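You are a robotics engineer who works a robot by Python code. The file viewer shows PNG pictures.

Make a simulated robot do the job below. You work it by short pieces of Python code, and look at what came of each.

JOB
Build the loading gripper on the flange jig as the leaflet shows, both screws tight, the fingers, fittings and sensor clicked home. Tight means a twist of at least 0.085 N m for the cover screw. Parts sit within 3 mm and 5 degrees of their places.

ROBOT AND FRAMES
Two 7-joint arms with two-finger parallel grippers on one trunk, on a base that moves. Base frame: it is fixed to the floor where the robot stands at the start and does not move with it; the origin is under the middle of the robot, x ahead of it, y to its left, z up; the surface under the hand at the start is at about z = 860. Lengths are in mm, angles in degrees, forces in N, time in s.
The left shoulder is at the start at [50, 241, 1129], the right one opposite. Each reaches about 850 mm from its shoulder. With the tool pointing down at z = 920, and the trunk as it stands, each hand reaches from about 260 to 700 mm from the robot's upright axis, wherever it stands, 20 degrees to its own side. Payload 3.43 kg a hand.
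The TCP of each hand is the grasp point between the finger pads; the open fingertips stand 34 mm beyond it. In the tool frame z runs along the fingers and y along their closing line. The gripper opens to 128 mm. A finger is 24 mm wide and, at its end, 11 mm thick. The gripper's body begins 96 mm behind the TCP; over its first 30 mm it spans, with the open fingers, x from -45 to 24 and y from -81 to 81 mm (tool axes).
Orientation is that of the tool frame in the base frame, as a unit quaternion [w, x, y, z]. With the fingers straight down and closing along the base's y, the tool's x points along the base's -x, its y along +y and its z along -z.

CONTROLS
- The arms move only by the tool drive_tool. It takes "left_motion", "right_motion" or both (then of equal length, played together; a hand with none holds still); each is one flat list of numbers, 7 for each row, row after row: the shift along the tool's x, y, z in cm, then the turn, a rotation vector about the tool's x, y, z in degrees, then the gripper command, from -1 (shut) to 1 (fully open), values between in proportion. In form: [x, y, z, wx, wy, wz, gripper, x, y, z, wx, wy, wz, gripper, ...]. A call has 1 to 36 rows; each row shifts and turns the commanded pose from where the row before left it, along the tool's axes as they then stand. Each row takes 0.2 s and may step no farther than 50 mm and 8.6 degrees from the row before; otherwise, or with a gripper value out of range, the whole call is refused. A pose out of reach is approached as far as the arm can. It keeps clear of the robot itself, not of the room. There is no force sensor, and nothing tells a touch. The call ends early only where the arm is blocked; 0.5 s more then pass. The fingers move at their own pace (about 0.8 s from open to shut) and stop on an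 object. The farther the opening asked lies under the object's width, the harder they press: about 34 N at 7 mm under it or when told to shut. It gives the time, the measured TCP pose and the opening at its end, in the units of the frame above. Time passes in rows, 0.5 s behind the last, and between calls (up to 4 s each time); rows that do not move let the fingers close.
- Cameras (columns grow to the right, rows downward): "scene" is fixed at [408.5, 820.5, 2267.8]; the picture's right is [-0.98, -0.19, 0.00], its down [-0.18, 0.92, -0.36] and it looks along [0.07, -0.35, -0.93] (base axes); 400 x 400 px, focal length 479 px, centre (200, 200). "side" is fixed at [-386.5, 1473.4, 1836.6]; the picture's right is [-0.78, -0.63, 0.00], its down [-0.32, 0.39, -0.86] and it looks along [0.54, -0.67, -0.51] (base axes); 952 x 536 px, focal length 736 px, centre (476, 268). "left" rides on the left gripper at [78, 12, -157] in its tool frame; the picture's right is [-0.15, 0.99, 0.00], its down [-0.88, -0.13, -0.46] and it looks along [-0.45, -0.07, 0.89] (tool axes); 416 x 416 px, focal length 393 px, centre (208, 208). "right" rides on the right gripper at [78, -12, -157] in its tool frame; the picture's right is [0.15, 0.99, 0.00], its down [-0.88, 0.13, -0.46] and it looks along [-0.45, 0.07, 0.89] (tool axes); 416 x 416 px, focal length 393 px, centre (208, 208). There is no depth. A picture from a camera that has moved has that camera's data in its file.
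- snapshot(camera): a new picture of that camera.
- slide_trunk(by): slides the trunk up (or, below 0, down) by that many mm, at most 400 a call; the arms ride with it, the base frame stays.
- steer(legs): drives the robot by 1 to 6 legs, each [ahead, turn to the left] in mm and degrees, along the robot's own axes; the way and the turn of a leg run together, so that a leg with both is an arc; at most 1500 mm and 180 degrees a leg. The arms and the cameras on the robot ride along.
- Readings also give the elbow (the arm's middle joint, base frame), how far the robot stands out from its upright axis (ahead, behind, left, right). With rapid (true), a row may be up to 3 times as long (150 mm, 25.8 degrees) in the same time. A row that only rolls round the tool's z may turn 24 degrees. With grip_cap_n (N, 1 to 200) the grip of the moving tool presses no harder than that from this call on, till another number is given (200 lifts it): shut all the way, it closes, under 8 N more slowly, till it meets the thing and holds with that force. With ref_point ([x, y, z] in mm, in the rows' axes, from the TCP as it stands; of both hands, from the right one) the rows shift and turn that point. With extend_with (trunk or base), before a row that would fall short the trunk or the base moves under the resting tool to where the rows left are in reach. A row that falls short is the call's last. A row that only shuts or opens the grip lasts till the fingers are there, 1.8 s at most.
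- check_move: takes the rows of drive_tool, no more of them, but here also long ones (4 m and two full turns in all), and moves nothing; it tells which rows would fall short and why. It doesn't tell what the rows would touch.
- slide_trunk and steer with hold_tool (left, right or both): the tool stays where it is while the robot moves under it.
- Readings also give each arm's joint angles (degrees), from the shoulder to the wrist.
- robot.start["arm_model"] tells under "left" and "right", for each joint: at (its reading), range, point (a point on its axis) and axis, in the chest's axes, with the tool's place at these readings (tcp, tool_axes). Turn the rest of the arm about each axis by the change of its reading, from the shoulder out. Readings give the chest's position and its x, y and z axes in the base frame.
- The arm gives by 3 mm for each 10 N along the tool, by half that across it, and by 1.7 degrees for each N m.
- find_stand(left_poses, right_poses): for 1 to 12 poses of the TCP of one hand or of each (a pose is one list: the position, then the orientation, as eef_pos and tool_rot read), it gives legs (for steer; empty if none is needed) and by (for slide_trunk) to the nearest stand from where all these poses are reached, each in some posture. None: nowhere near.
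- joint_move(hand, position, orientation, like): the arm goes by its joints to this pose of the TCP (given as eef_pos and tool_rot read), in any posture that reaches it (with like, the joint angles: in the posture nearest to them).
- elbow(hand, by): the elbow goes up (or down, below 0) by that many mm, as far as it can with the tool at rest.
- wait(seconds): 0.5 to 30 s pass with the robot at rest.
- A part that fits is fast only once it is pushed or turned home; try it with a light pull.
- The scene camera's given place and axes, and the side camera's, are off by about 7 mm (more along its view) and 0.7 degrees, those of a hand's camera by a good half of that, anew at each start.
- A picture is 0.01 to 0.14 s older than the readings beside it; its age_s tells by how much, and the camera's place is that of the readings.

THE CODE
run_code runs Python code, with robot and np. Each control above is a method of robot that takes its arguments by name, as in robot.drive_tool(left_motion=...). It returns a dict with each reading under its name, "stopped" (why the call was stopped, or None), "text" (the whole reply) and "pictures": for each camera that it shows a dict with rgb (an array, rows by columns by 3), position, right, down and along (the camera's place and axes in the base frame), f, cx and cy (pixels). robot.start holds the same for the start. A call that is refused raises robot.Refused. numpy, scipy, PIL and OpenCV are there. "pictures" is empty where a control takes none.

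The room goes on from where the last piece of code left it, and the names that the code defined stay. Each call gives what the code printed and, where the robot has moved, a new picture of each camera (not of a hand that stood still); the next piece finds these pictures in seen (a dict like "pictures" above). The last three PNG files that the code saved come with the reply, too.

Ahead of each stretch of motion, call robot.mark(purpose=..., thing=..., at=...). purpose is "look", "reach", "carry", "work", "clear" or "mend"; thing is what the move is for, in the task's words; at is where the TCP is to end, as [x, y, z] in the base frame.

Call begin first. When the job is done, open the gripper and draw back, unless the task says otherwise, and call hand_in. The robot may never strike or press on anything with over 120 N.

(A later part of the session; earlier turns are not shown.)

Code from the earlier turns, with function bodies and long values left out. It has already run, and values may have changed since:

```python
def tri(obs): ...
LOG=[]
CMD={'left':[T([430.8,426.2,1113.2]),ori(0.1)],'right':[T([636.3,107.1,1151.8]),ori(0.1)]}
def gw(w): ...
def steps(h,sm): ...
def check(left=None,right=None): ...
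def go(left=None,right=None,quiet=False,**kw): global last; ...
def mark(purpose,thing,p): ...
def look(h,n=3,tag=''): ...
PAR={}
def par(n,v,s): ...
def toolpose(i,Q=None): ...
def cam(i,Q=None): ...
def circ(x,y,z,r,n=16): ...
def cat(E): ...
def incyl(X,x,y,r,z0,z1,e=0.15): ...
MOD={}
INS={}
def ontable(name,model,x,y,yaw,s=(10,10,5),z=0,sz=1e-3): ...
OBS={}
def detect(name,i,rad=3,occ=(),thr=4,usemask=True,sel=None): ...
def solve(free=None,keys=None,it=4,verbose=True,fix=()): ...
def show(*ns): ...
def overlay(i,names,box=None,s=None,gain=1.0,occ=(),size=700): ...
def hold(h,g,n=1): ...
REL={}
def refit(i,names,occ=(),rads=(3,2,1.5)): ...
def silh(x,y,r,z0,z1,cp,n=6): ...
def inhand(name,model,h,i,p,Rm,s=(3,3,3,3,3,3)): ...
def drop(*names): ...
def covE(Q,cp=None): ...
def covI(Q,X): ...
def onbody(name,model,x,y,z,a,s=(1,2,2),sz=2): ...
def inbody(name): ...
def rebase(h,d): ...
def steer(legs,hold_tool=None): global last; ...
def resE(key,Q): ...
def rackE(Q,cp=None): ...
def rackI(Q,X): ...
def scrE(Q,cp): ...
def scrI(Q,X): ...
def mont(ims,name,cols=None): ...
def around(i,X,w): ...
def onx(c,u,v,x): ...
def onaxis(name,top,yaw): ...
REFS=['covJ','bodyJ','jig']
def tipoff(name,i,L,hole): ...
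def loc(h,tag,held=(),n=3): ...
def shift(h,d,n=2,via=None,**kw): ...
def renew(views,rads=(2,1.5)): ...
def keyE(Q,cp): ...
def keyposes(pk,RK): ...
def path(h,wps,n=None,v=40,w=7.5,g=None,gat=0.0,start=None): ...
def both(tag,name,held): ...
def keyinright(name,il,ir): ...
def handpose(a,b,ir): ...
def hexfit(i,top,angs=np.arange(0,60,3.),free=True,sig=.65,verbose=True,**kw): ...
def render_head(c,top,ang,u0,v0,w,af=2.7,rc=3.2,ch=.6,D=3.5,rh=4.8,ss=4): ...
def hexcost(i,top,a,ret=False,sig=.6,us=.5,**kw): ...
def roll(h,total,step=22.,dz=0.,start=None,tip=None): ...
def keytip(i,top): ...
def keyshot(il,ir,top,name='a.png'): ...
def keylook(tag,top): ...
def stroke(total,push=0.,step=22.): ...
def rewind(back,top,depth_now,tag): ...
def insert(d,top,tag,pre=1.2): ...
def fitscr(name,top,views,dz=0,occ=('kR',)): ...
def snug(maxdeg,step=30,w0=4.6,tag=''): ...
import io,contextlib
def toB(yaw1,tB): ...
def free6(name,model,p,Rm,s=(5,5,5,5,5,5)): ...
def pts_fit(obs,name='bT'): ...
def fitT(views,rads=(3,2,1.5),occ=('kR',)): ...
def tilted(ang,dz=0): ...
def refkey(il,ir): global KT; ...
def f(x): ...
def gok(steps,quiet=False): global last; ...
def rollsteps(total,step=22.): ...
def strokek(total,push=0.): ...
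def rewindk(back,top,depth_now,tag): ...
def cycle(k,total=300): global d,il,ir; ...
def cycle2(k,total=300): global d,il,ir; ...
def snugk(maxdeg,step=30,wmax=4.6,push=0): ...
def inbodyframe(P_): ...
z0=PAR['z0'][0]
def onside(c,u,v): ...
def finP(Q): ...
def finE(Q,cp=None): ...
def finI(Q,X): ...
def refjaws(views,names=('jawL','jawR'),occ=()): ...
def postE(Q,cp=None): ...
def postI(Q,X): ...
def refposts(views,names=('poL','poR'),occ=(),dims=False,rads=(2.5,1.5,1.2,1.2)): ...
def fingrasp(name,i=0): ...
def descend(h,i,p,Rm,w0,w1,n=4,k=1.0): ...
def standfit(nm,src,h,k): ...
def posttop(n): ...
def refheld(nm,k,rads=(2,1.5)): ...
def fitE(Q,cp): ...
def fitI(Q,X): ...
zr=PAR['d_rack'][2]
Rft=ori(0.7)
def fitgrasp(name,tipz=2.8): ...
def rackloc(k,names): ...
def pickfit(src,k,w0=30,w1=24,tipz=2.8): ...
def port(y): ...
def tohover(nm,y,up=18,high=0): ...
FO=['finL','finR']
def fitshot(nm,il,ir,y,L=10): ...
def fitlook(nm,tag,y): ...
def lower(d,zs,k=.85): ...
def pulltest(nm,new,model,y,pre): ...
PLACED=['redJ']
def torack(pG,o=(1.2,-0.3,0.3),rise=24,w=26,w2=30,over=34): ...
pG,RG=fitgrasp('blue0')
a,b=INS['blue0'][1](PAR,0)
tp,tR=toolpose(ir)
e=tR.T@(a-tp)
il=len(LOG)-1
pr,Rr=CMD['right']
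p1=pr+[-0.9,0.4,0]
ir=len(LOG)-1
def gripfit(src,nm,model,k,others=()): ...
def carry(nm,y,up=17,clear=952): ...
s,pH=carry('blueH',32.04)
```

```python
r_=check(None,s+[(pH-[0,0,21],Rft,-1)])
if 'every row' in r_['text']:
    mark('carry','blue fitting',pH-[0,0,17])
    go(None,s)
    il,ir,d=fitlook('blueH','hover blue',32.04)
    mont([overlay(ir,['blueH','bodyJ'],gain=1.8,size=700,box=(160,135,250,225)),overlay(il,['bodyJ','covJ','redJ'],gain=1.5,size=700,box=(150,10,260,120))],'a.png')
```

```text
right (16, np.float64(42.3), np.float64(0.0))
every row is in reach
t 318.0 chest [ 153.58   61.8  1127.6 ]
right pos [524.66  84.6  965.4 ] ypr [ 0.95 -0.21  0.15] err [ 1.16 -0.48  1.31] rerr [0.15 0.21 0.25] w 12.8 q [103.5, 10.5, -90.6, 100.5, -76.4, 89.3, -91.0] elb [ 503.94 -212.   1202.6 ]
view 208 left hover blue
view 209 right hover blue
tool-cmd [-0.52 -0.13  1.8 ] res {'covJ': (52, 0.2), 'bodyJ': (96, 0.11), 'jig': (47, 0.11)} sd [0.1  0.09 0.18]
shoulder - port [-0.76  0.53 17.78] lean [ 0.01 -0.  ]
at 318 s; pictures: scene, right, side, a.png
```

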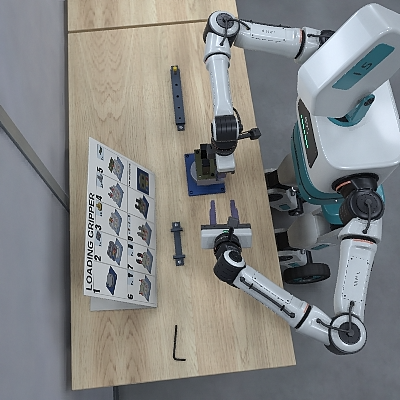

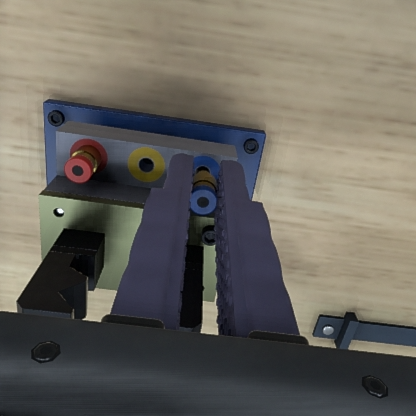

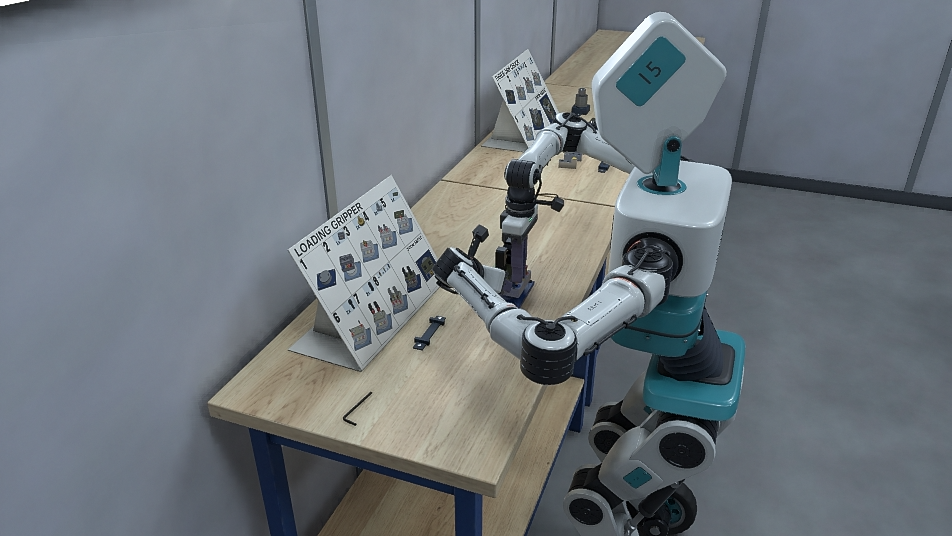

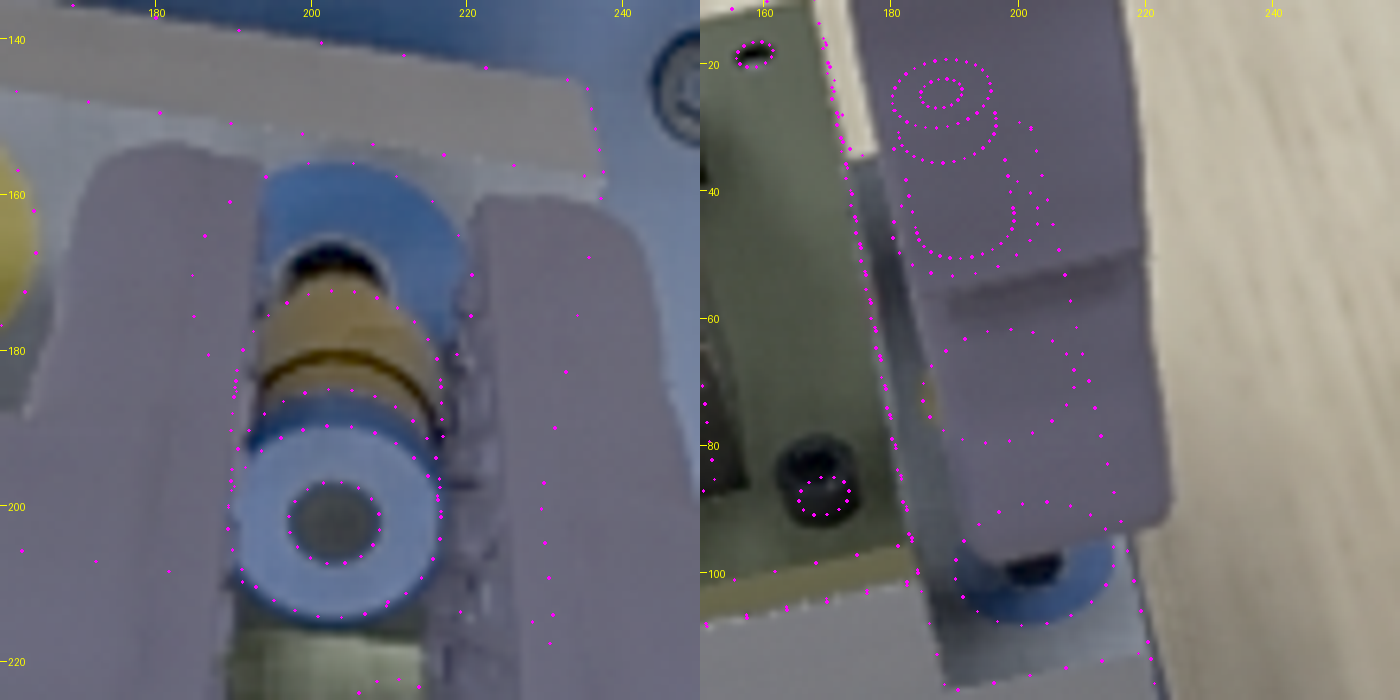

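```python
lower(d,(14.5,12,10,7.5,5),k=.75)
il,ir,d=fitlook('blueH','in blue',32.04)
if d[2]<6.5 and np.hypot(*d[:2])<0.9:
    mark('work','blue fitting',CMD['right'][0]-d)
    lower(d,(3,0.5,-2.3,-4.7),k=.6)
    il,ir,d=fitlook('blueH','push blue',32.04)
mont([overlay(ir,['blueH','bodyJ'],gain=1.8,size=700,box=(160,135,250,225)),overlay(il,['bodyJ','covJ','jig'],gain=1.5,size=700,box=(80,0,250,200),occ=FO)],'a.png')
```

```text
t 319.2 chest [ 153.55   61.7  1127.6 ]
right pos [523.48  85.17 952.2 ] ypr [ 0.95 -0.23  0.04] err [-0.6   0.49  0.89] rerr [0.03 0.23 0.25] w 12.8 q [102.2, 10.6, -91.7, 100.8, -77.9, 88.1, -90.9] elb [ 504.96 -216.18 1191.8 ]
view 210 left in blue
view 211 right in blue
tool-cmd [-0.01  0.05  1.58] res {'covJ': (53, 0.22), 'bodyJ': (90, 0.12), 'jig': (46, 0.09)} sd [0.1  0.08 0.17]
shoulder - port [0.33 0.32 4.79] lean [-0.01 -0.01]
t 320.3 chest [ 153.51   60.88 1128.9 ]
right pos [522.81  84.02 947.3 ] ypr [0.95 0.02 0.11] err [-1.06 -0.47  5.48] rerr [ 0.11 -0.02  0.25] w 12.8 q [101.8, 10.6, -92.1, 101.1, -78.5, 87.8, -90.8] elb [ 507.66 -215.54 1193.  ]
view 212 left push blue
view 213 right push blue
tool-cmd [-0.16 -0.08  6.56] res {'covJ': (51, 0.2), 'bodyJ': (88, 0.1), 'jig': (46, 0.11)} sd [0.1  0.08 0.17]
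shoulder - port [0.06 0.03 0.28] lean [-0.15 -0.07]
at 320 s; pictures: scene, right, side, a.png
```

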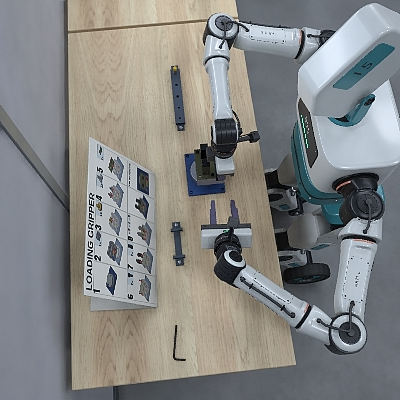

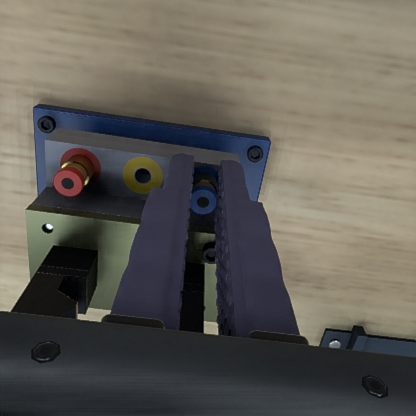

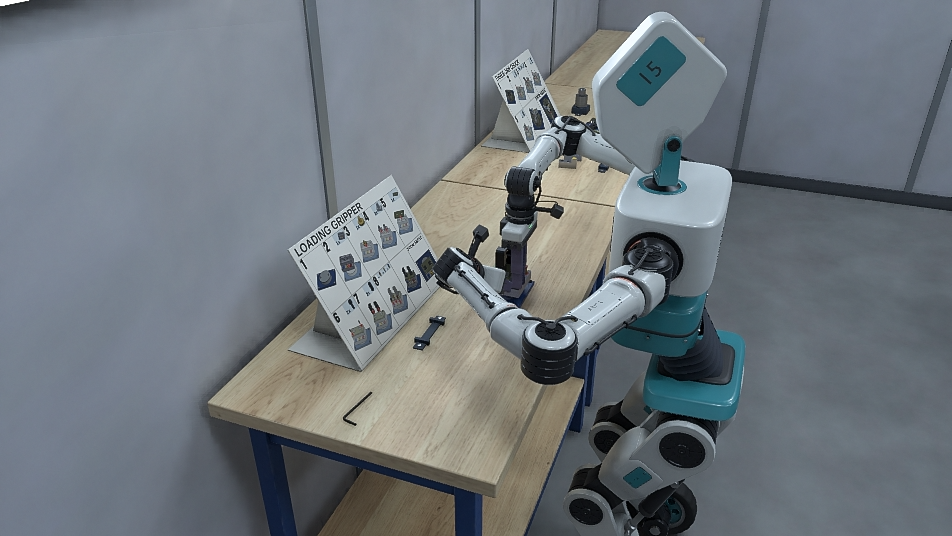

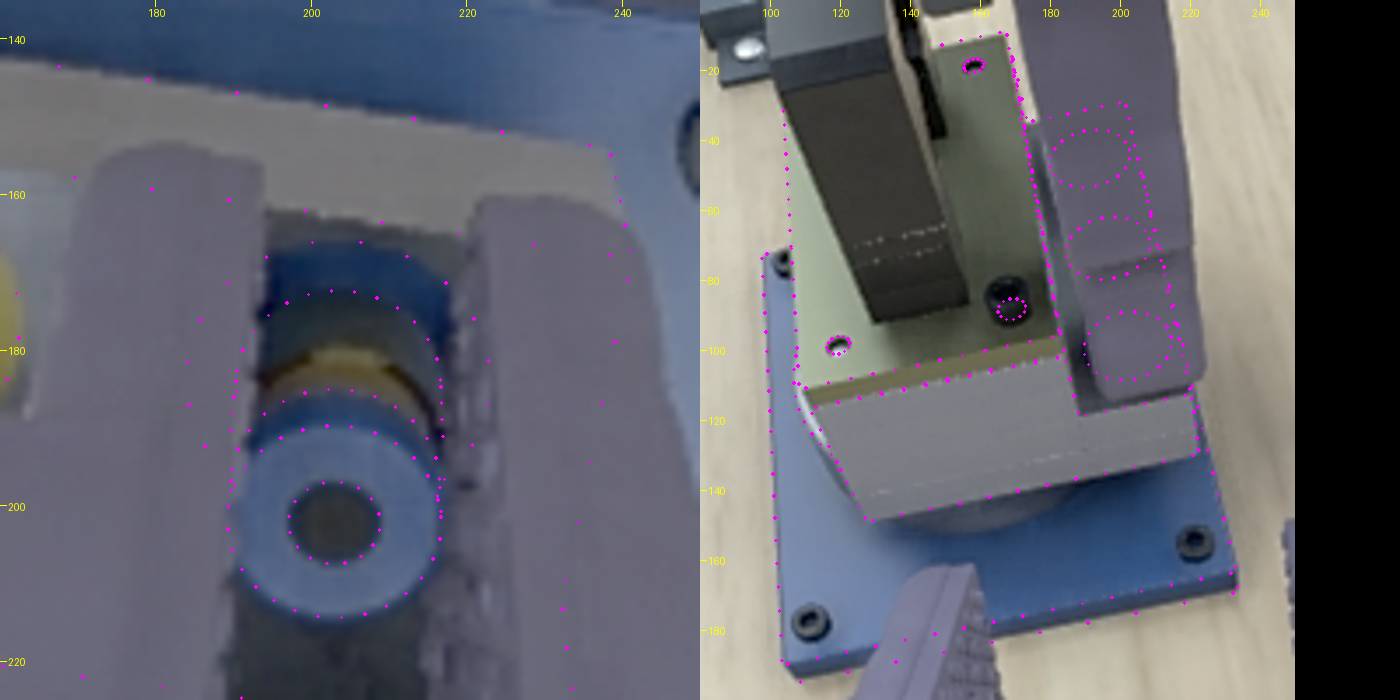

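```python
il,ir=pulltest('blueH','blueJ','fit',32.04,5.0)
```

```text
t 320.9 chest [ 154.1    61.12 1128.5 ]
right pos [522.9   83.99 947.3 ] ypr [ 0.95 -0.11  0.02] err [-0.97 -0.5   0.48] rerr [0.02 0.11 0.25] w 12.8 q [101.8, 10.6, -92.0, 101.1, -78.4, 87.9, -90.8] elb [ 507.66 -215.54 1193.  ]
t 322.2 chest [ 153.12   62.36 1128.9 ]
right pos [522.4   83.72 952.2 ] ypr [ 0.95 -0.36 -0.06] err [-1.47 -0.77  0.38] rerr [-0.06  0.36  0.25] w 13.5 q [102.0, 10.5, -91.7, 100.8, -77.9, 88.3, -90.9] elb [ 502.4 -217.7 1192.6]
view 214 left pull blueJ
view 215 right pull blueJ
tool-cmd [-0.07 -0.04 -0.31] res {'covJ': (53, 0.2), 'bodyJ': (88, 0.12), 'jig': (45, 0.11)} sd [0.09 0.08 0.16]
shoulder - port [-0.02 -0.03  3.39] lean [0.14 0.09]
at 322 s; pictures: scene, right, side, a.png
```

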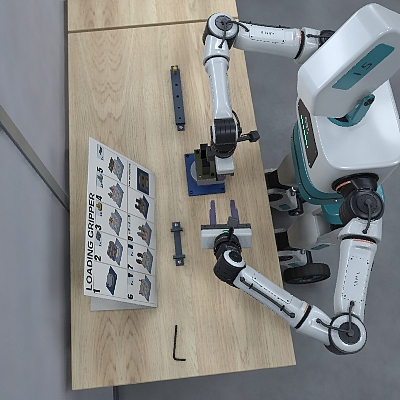

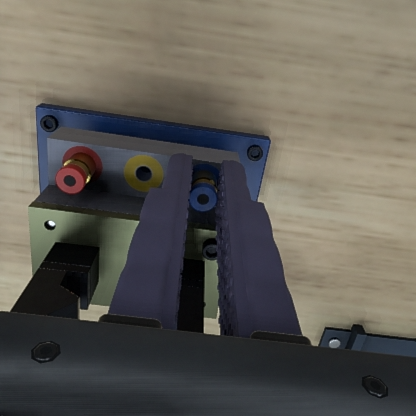

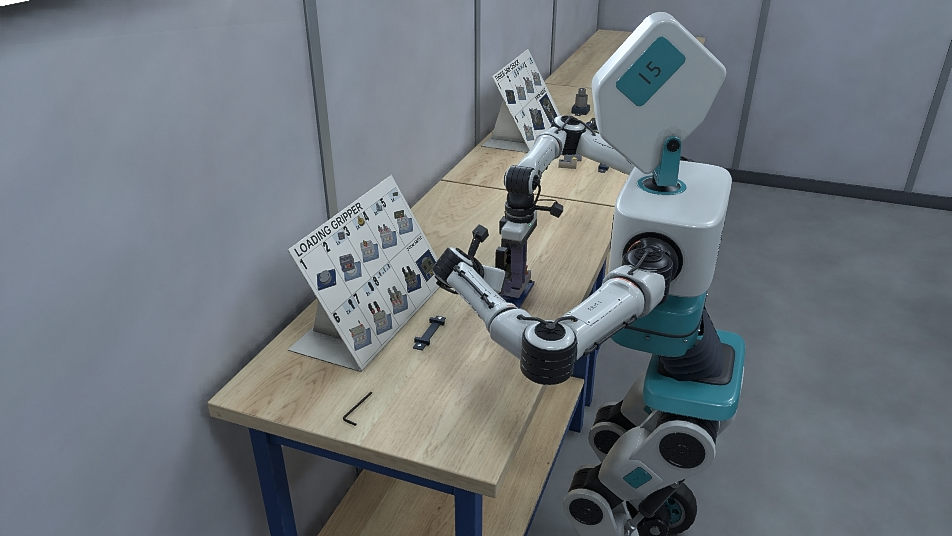

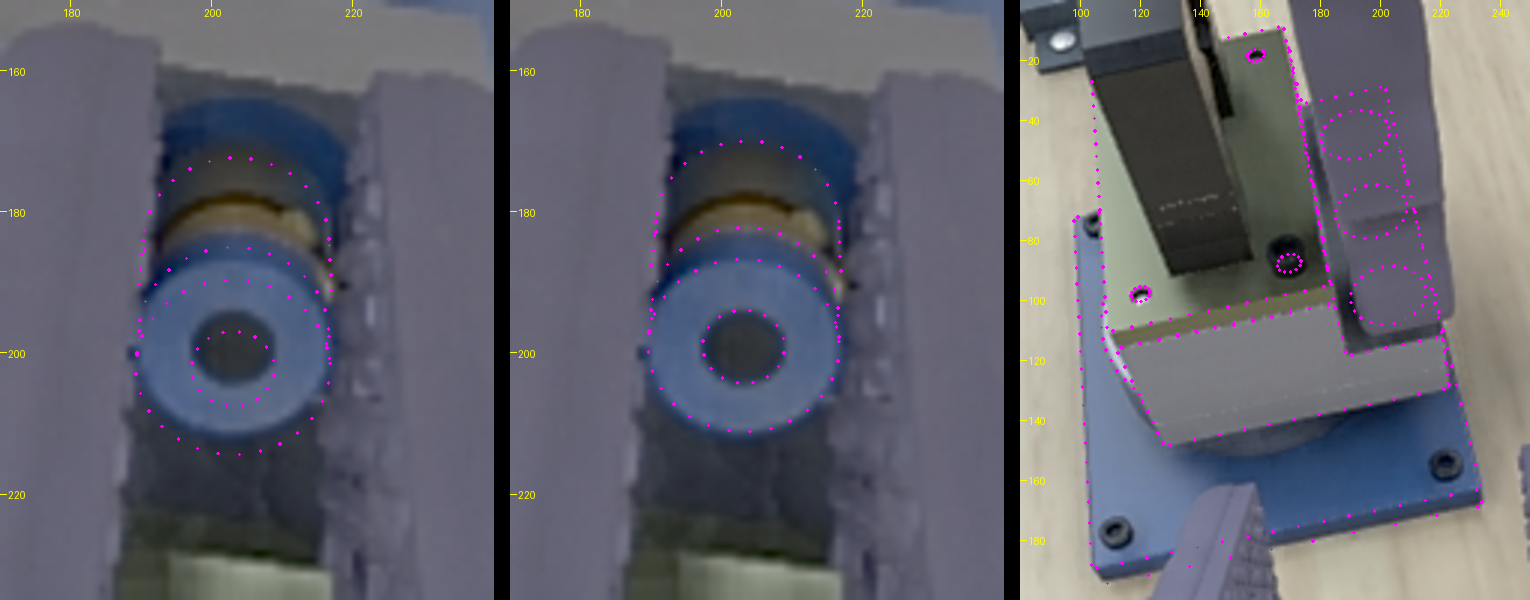

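```python
PLACED=['redJ','blueJ']
X,res=tri([(cam(190),26,156),(cam(205),103,197),(cam(0),198.6,271.5)]);print(X,res,X[2]-z0-zr)
par('d_sen',[6,6.2,23,X[2]-z0-zr,4,10],[.5,.5,3,2,1e-3,1e-3])
def senE(Q,cp):
    r1,r2,h2,H,rs,L=Q['d_sen']
    return cat([circ(0,0,0,r1,28),circ(0,0,h2,r2,28),circ(0,0,H,r2,28)]+silh(0,0,r1,0,h2,cp,8)+silh(0,0,r2,h2,H,cp,4))
def senI(Q,X):
    r1,r2,h2,H,rs,L=Q['d_sen']
    return incyl(X,0,0,r1,0,h2+1)|incyl(X,0,0,r2,h2,H)|incyl(X,0,0,rs,-L,1)
MOD['sen']=(senE,senI,['d_sen'])
ontable('sen0','sen',X[0],X[1],0,s=(2,2,1e-3),z=zr)
KS=[('sen0',k) for k in (190,196,205,207)]
for rad in (4,2.5,1.5,1.5):
    for n,k in KS: detect(n,k,rad)
    solve(['p_sen0','d_sen'],keys=KS,verbose=False)
show('p_sen0','d_sen');print({k:round(float(np.median(np.abs(resE(k,PAR))))*.5,2) for k in KS if k in OBS});drop('sen0')
mont([overlay(k,['sen0'],gain=1.6,size=540) for k in (190,205,207)],'a.png')
```

```text
[ 635.   -324.33  905.28] [[-0.7, 1.2], [0.6, -1.4], [0.0, -0.0]] 32.190784266828025
p_sen0 [ 636.02 -324.65    0.     13.65] +- [0.06 0.04 0.   0.  ]
d_sen [ 5.88  6.08 22.09 31.55  4.   10.  ] +- [0.04 0.02 0.17 0.14 0.   0.  ]
{('sen0', 190): 0.17, ('sen0', 196): 0.18, ('sen0', 205): 0.14, ('sen0', 207): 0.23}
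at 322 s; pictures: a.png
```

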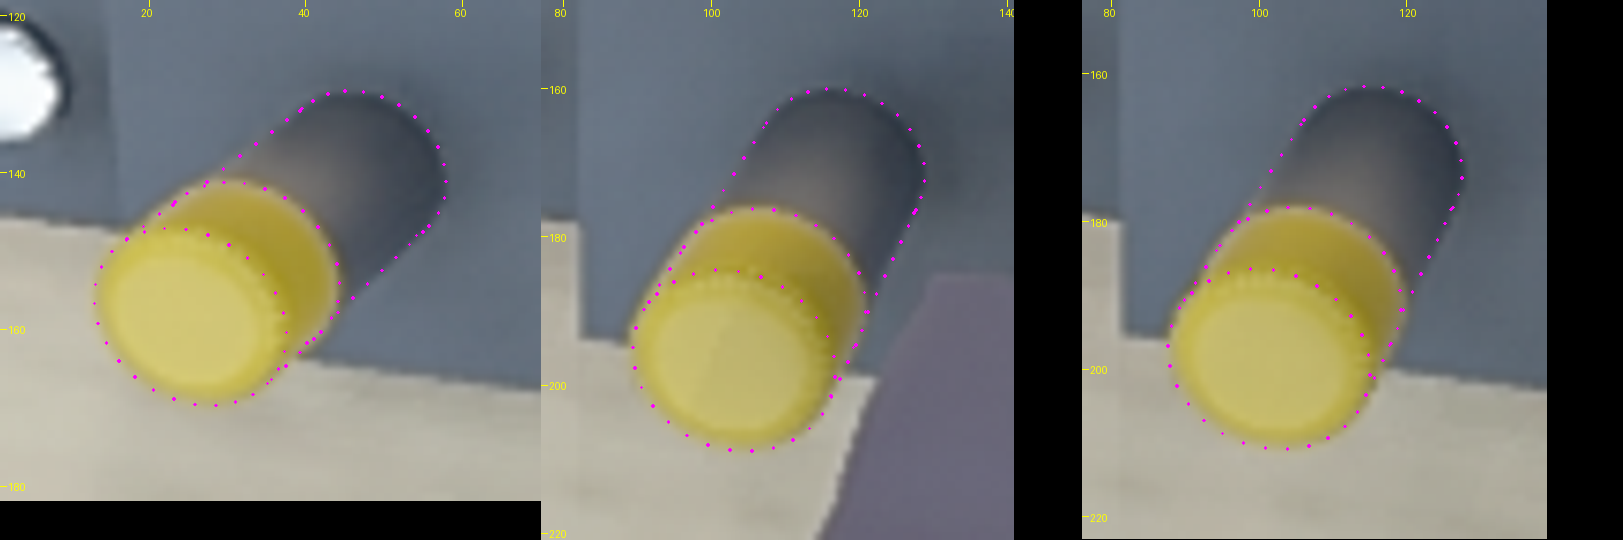

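```python
pG,RG=fitgrasp('sen0',12)
o=np.array([2.3,-0.7,0.2])
s=torack(pG,o=o,rise=25)
s=s[:-3]+[(pG-o+v,Rft,gw(30)) for v in ([-3,10,42],[0,0.5,30],[0,0,17],[0,0,6],[0,0,0])]
print([(p+[0,0,-34]).round(0).tolist() for p,Rm,g in s[-8:]])
r_=check(None,s)
if 'every row' in r_['text'] and steps('right',s)[1]<49.5:
    mark('reach','sensor',pG)
    go(None,s,grip_cap_n=200)
    look('right',3,'at sensor');ir=len(LOG)-1
    rackloc(ir,['sen0'])
    a,b=INS['sen0'][1](PAR,0);tp,tR=toolpose(ir);e=tR.T@(a-tp);print('sensor in tool',e)
    look('left',3,'blue placed');il=len(LOG)-1
    with contextlib.redirect_stdout(io.StringIO()): refit(il,REFS,FO+PLACED,rads=(4,3,2,1.5))
    mont([overlay(ir,['sen0','rack'],gain=1.5,size=900,box=(100,100,370,260)),overlay(il,['redJ','blueJ','bodyJ'],gain=1.5,size=540,box=(150,10,260,120))],'a.png')
```

```text
[[524.0, 84.0, 918.0], [524.0, 84.0, 929.0], [524.0, 84.0, 943.0], [524.0, 69.0, 944.0], [523.0, 38.0, 945.0], [523.0, 1.0, 946.0], [523.0, -35.0, 947.0], [526.0, -71.0, 947.0], [537.0, -105.0, 946.0], [554.0, -139.0, 945.0], [573.0, -172.0, 944.0], [589.0, -206.0, 943.0], [602.0, -243.0, 940.0], [615.0, -281.0, 934.0], [626.0, -312.0, 923.0], [630.0, -324.0, 900.0], [630.0, -324.0, 885.0]]
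[[589.0, -206.0, 943.0], [602.0, -243.0, 940.0], [615.0, -281.0, 934.0], [627.0, -314.0, 927.0], [630.0, -323.0, 915.0], [630.0, -324.0, 902.0], [630.0, -324.0, 891.0], [630.0, -324.0, 885.0]]
right (19, np.float64(41.1), np.float64(0.0))
every row is in reach
t 326.4 chest [ 153.97   62.73 1135.9 ]
right pos [ 632.14 -322.82  918.1 ] ypr [ 0.95 -0.11  0.02] err [ 2.42  1.17 -0.79] rerr [0.02 0.11 0.25] w 29.8 q [94.0, 63.8, -92.0, 92.0, -88.1, 91.6, -152.6] elb [ 357.55 -445.92 1144.1 ]
view 216 right at sensor
view 216 {'rack': (99, 0.1), 'sen0': (68, 0.12)} tool-cmd [ 2.53  0.41 -0.19] [0.13 0.05 0.28]
sensor in tool [-3.85 -1.1  45.6 ]
view 217 left blue placed
at 326 s; pictures: scene, right, side, a.png
```

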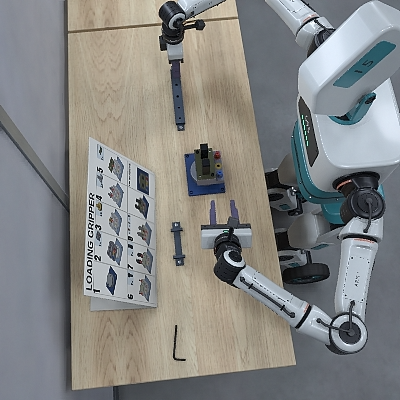

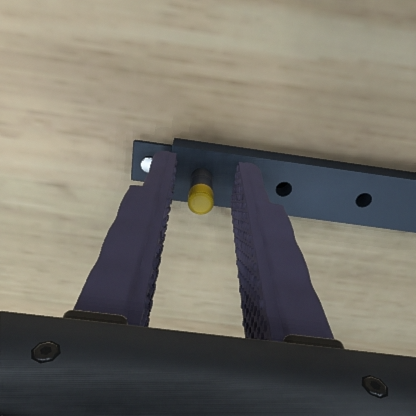

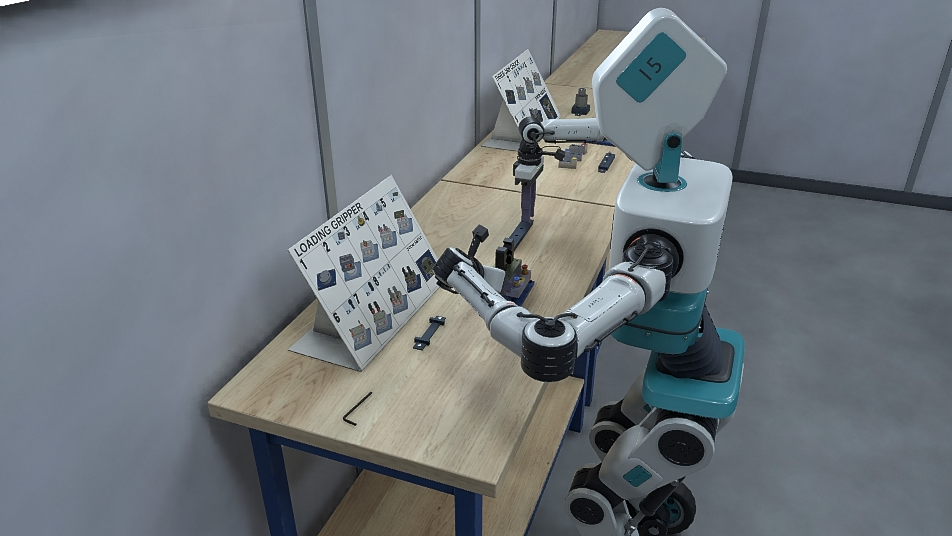

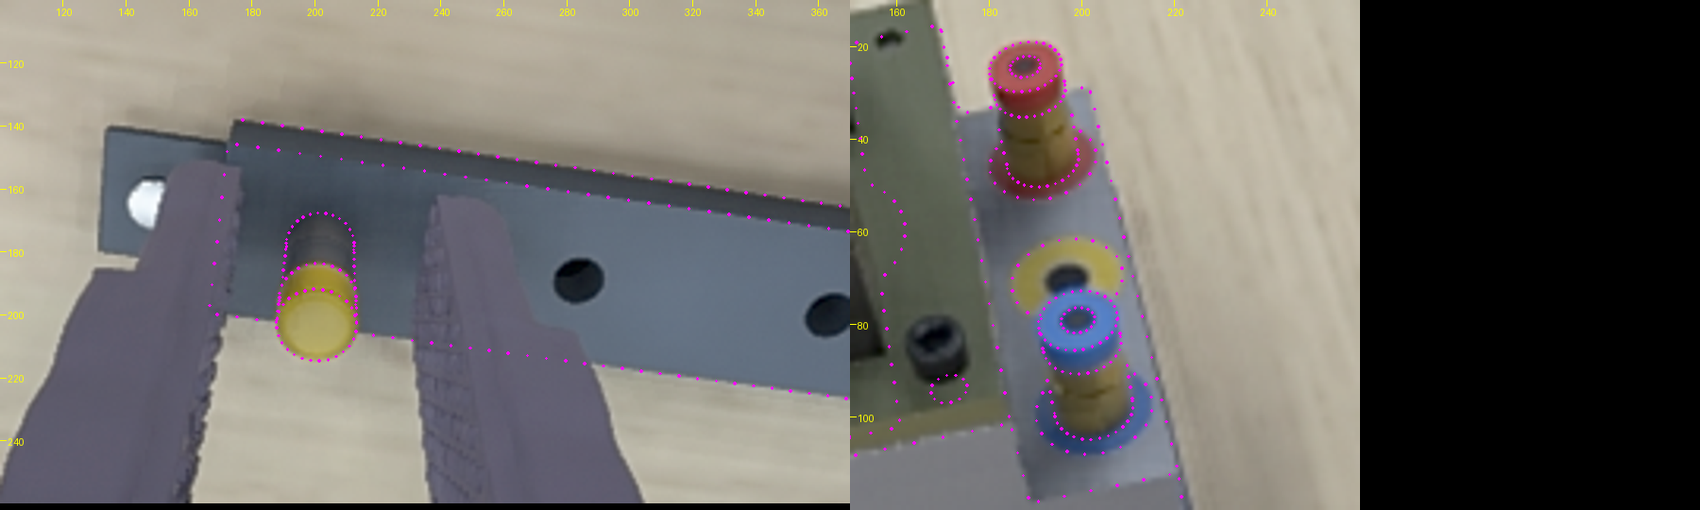

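```python
pr,Rr=CMD['right'];p1=pr+[0,-0.95,0]
go(None,[(p1,Rr,gw(20)),(p1,Rr,-1)])
look('right',3,'grip sensor');ir=len(LOG)-1
gripfit('sen0','senH','sen',ir)
mont([overlay(ir,['senH'],gain=1.8,size=600)],'a.png')
pr,Rr=CMD['right'];t,r=REL['senH']();o=np.array([-0.2,-0.4,1.4])
pH=port(0)+[0,0,19]-Rft@t-o;zc=954+t[2]
s=[(pr+[0,0,10],Rr,-1),(pr+[0,0,25],Rr,-1)]
s+=path('right',[(pr+[-8,12,44],Rft),(np.array([580,-190,zc-6]),Rft),(np.array([pH[0]-1,-45,zc]),Rft),(np.array([pH[0],pH[1]-6,zc]),Rft)],start=s[-1][:2],v=44)
s+=[(np.array([pH[0],pH[1],zc-8]),Rft,-1),(pH+[0,0,6],Rft,-1),(pH,Rft,-1)]
print([(p+Rm@t).round(0).tolist() for p,Rm,g in s]);print(steps('right',s))
```

```text
t 328.0 chest [ 153.87   62.75 1135.9 ]
right pos [ 631.14 -324.72  919.4 ] ypr [ 0.95 -0.11  0.02] err [1.42 0.23 0.51] rerr [0.02 0.11 0.25] w 11.1 q [94.0, 63.9, -91.9, 92.0, -88.1, 91.7, -152.7] elb [ 357.55 -445.92 1144.1 ]
view 218 right grip sensor
view 218 {'rack': (96, 0.11), 'sen0': (31, 0.24)} tool-cmd [2.13 0.23 0.12] [0.13 0.12 0.29]
[-4.23 -0.03 45.91]
31 [ 636.15 -324.59    0.     13.65]
[-4.37  0.02 45.91]
[[634.0, -325.0, 883.0], [634.0, -325.0, 898.0], [629.0, -317.0, 912.0], [618.0, -295.0, 926.0], [607.0, -260.0, 937.0], [595.0, -221.0, 945.0], [582.0, -184.0, 948.0], [565.0, -148.0, 951.0], [546.0, -113.0, 953.0], [532.0, -77.0, 954.0], [527.0, -40.0, 954.0], [527.0, -2.0, 954.0], [527.0, 30.0, 954.0], [528.0, 47.0, 954.0], [528.0, 53.0, 946.0], [528.0, 53.0, 935.0], [528.0, 53.0, 929.0]]
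(17, np.float64(41.6), np.float64(0.0))
at 328 s; pictures: scene, right, side, a.png
```

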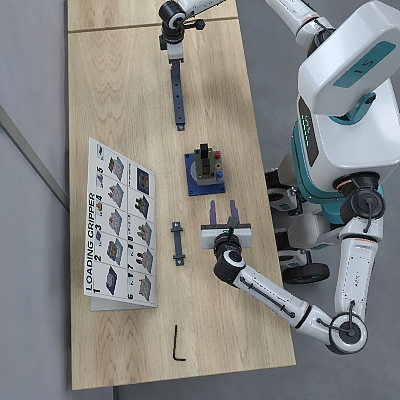

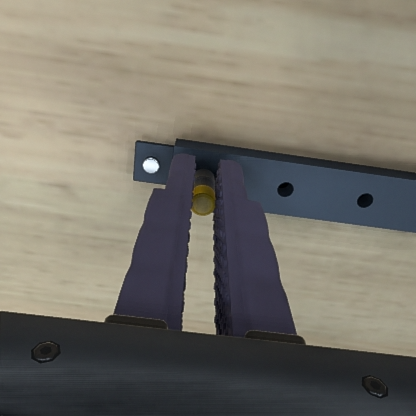

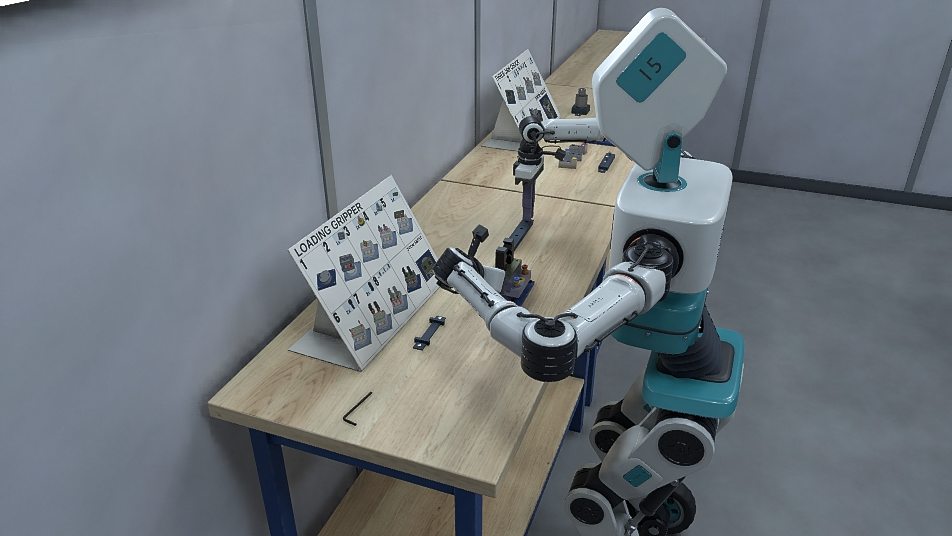

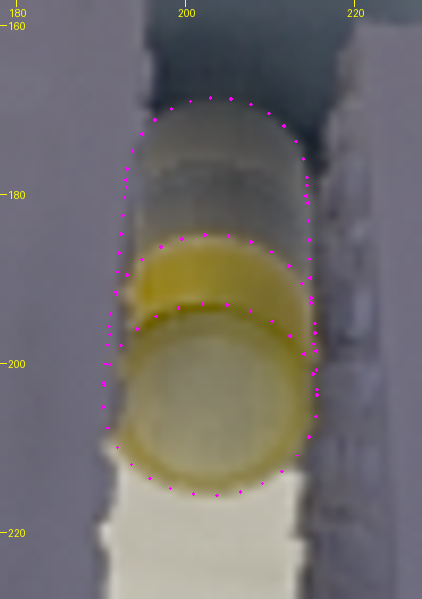

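```python
mark('carry','sensor',pH-[0,0,19])
go(None,s)
il,ir,d=fitlook('senH','hover sensor',0)
mont([overlay(ir,['senH','bodyJ'],gain=1.8,size=700,box=(160,135,250,225)),overlay(il,['bodyJ','senH','blueJ'],gain=1.5,size=700,box=(150,10,260,120))],'a.png')
```

```text
t 331.9 chest [ 152.33   61.13 1127.8 ]
right pos [524.04  52.48 976.7 ] ypr [ 0.95 -0.11  0.02] err [ 0.57 -0.31  1.51] rerr [0.02 0.11 0.25] w 11.1 q [102.5, 16.3, -87.6, 104.7, -76.8, 92.6, -91.9] elb [ 499.89 -247.47 1195.2 ]
view 219 left hover sensor
view 220 right hover sensor
tool-cmd [ 0.29 -0.2   1.8 ] res {'covJ': (46, 0.21), 'bodyJ': (94, 0.12), 'jig': (62, 0.11)} sd [0.09 0.08 0.16]
shoulder - port [ 0.4   0.17 19.39] lean [0.03 0.1 ]
at 332 s; pictures: scene, right, side, a.png
```

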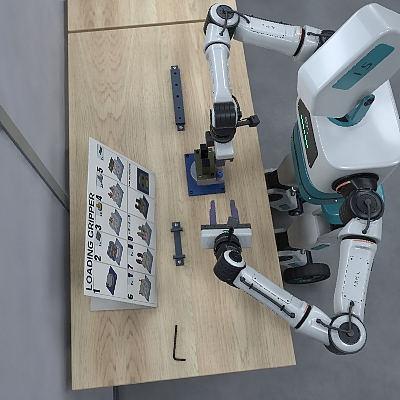

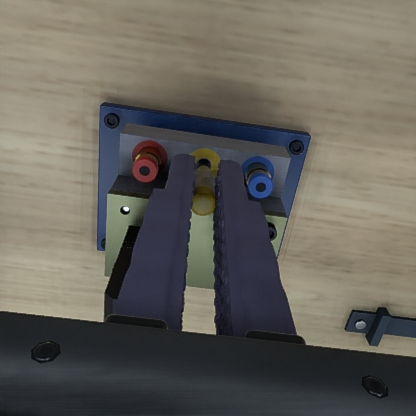

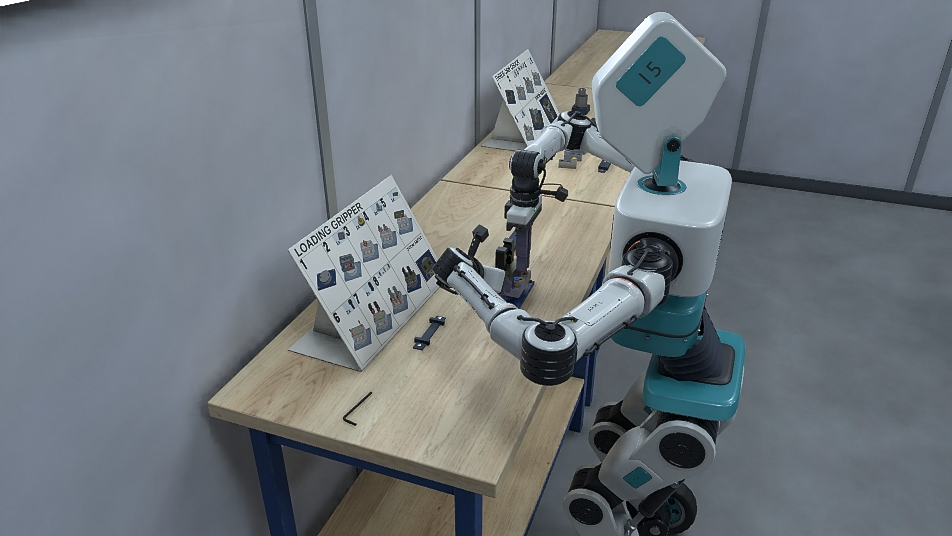

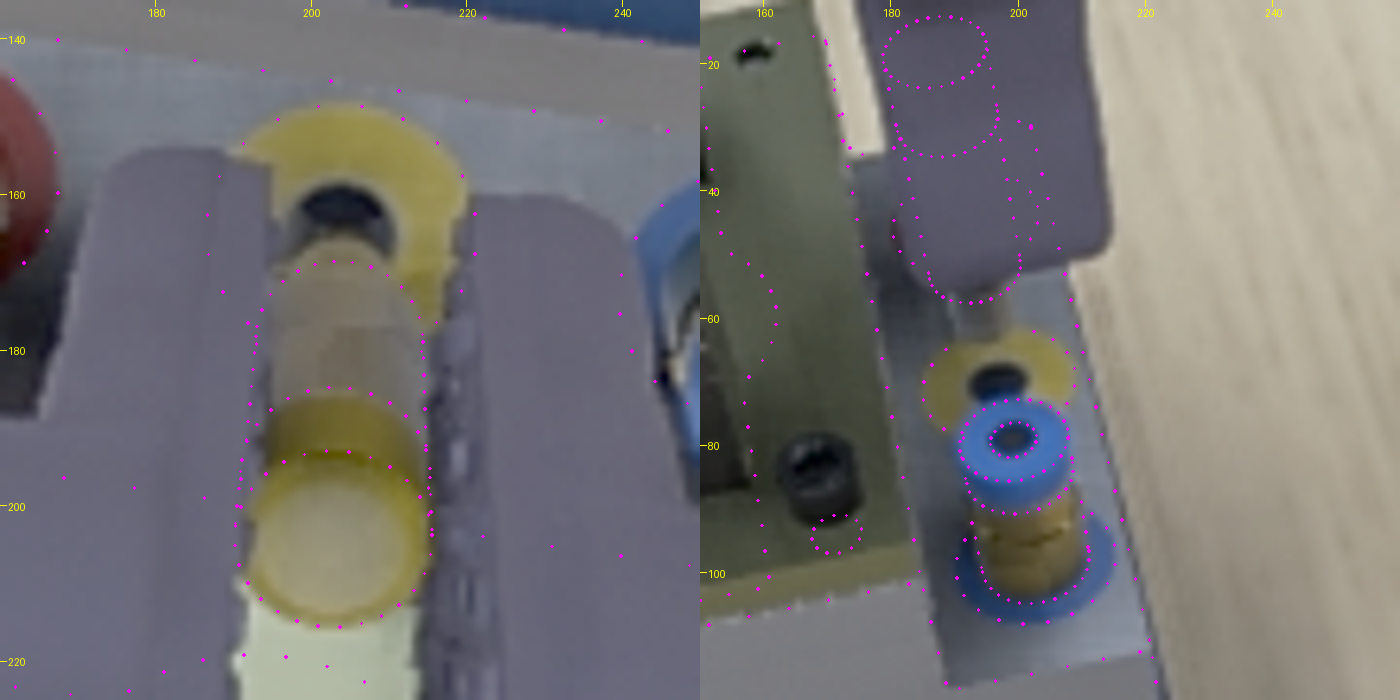

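```python
lower(d,(15.5,12.5,10,7.5,5),k=1.0)
il,ir,d=fitlook('senH','in sensor',0)
if d[2]<6.5 and np.hypot(*d[:2])<0.9:
    mark('work','sensor',CMD['right'][0]-d)
    lower(d,(3,0.5,-2.5,-5),k=.6)
    il,ir,d=fitlook('senH','push sensor',0)
mont([overlay(ir,['senH','bodyJ'],gain=1.8,size=700,box=(160,135,250,225)),overlay(il,['bodyJ','covJ','jig'],gain=1.5,size=700,box=(80,0,250,200),occ=FO)],'a.png')
```

```text
t 333.3 chest [ 152.84   61.08 1130.8 ]
right pos [523.07  53.4  962.5 ] ypr [ 1.06 -0.    0.  ] err [-0.    0.78  1.7 ] rerr [0.   0.   0.36] w 11.1 q [101.5, 16.4, -89.6, 105.7, -78.3, 90.5, -91.5] elb [ 499.58 -245.07 1191.4 ]
view 221 left in sensor
view 222 right in sensor
tool-cmd [-0.01  0.04  1.8 ] res {'covJ': (46, 0.16), 'bodyJ': (89, 0.13), 'jig': (57, 0.08)} sd [0.09 0.07 0.15]
shoulder - port [-0.28  0.25  5.  ] lean [-0.   0.1]
t 334.4 chest [ 152.27   60.94 1131.  ]
right pos [522.31  53.32 956.3 ] ypr [ 0.95 -0.    0.  ] err [-0.93  0.85  5.5 ] rerr [0.   0.   0.25] w 11.1 q [100.9, 16.5, -90.1, 105.8, -79.1, 90.1, -91.5] elb [ 502.11 -249.09 1187.1 ]
view 223 left push sensor
view 224 right push sensor
tool-cmd [ 0.07 -0.06  6.18] res {'covJ': (48, 0.19), 'bodyJ': (85, 0.1), 'jig': (57, 0.09)} sd [0.08 0.06 0.13]
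shoulder - port [ 0.05  0.03 -0.61] lean [-0.09  0.05]
at 334 s; pictures: scene, right, side, a.png
```

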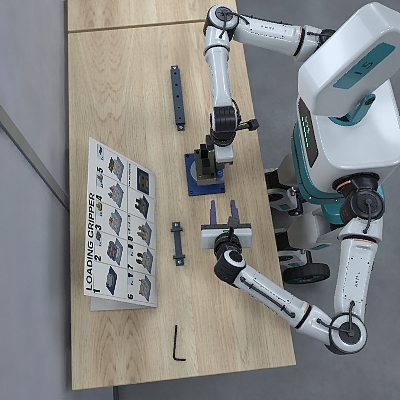

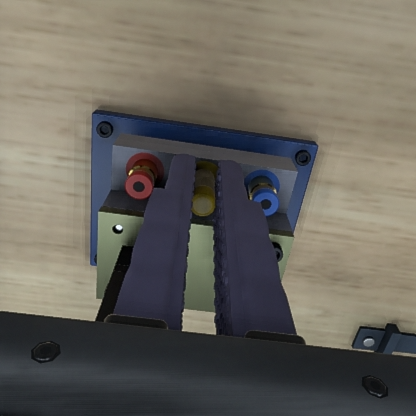

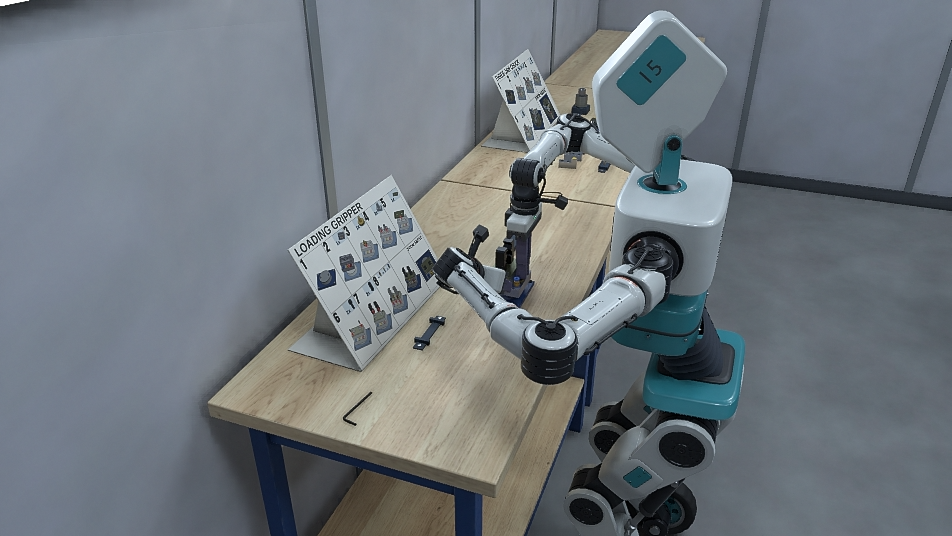

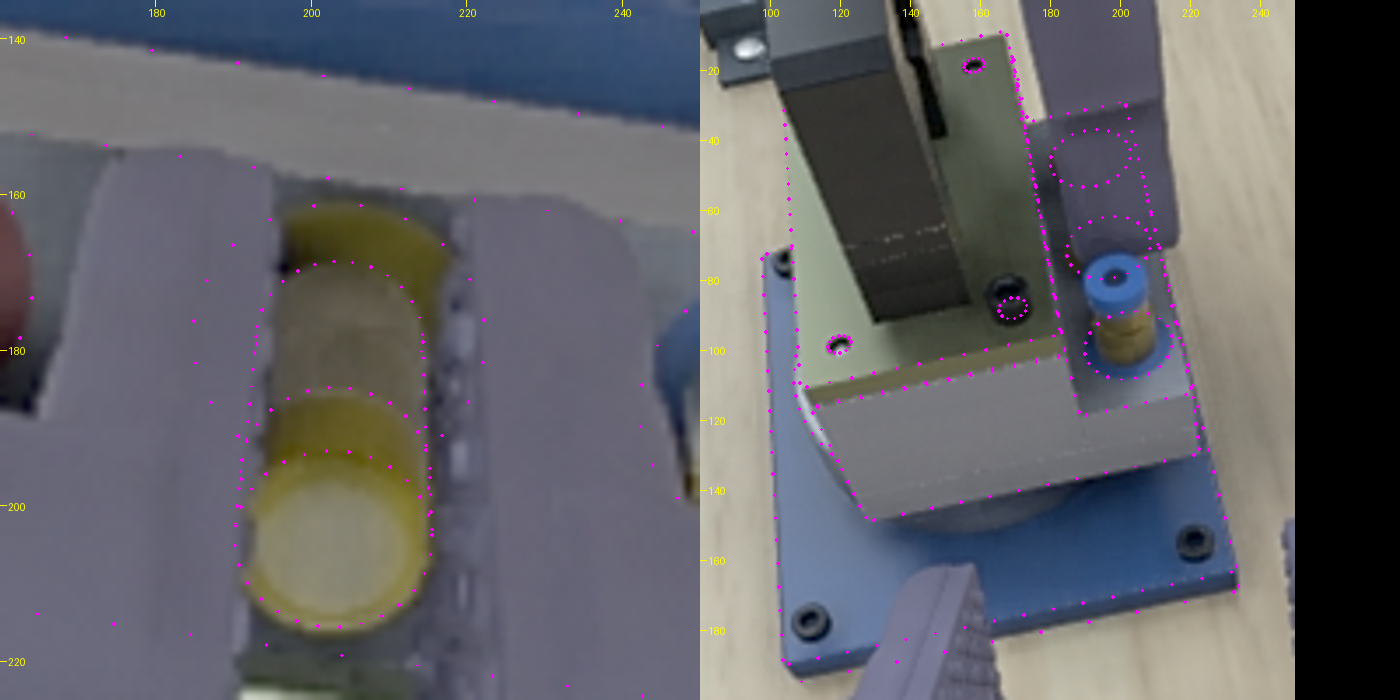

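```python
il,ir=pulltest('senH','senJ','sen',0,4.5)
```

```text
t 335.1 chest [ 152.93   61.05 1130.6 ]
right pos [522.41  53.29 956.3 ] ypr [ 1.06 -0.11  0.02] err [-0.83  0.82  1.  ] rerr [0.02 0.11 0.36] w 11.1 q [100.9, 16.5, -90.0, 105.8, -79.0, 90.1, -91.5] elb [ 502.11 -249.09 1187.1 ]
t 336.3 chest [ 153.15   61.09 1130.7 ]
right pos [522.15  51.07 959.9 ] ypr [ 0.95 -0.36 -0.06] err [-1.09 -1.4  -0.4 ] rerr [-0.06  0.36  0.25] w 12.1 q [101.1, 16.5, -89.7, 105.5, -78.4, 90.5, -91.7] elb [ 503.15 -246.37 1188.8 ]
view 225 left pull senJ
view 226 right pull senJ
tool-cmd [ 0.18 -0.17 -0.24] res {'covJ': (49, 0.19), 'bodyJ': (85, 0.15), 'jig': (58, 0.09)} sd [0.08 0.07 0.14]
shoulder - port [-0.14 -0.11  2.44] lean [0.28 0.09]
at 336 s; pictures: scene, right, side, a.png
```

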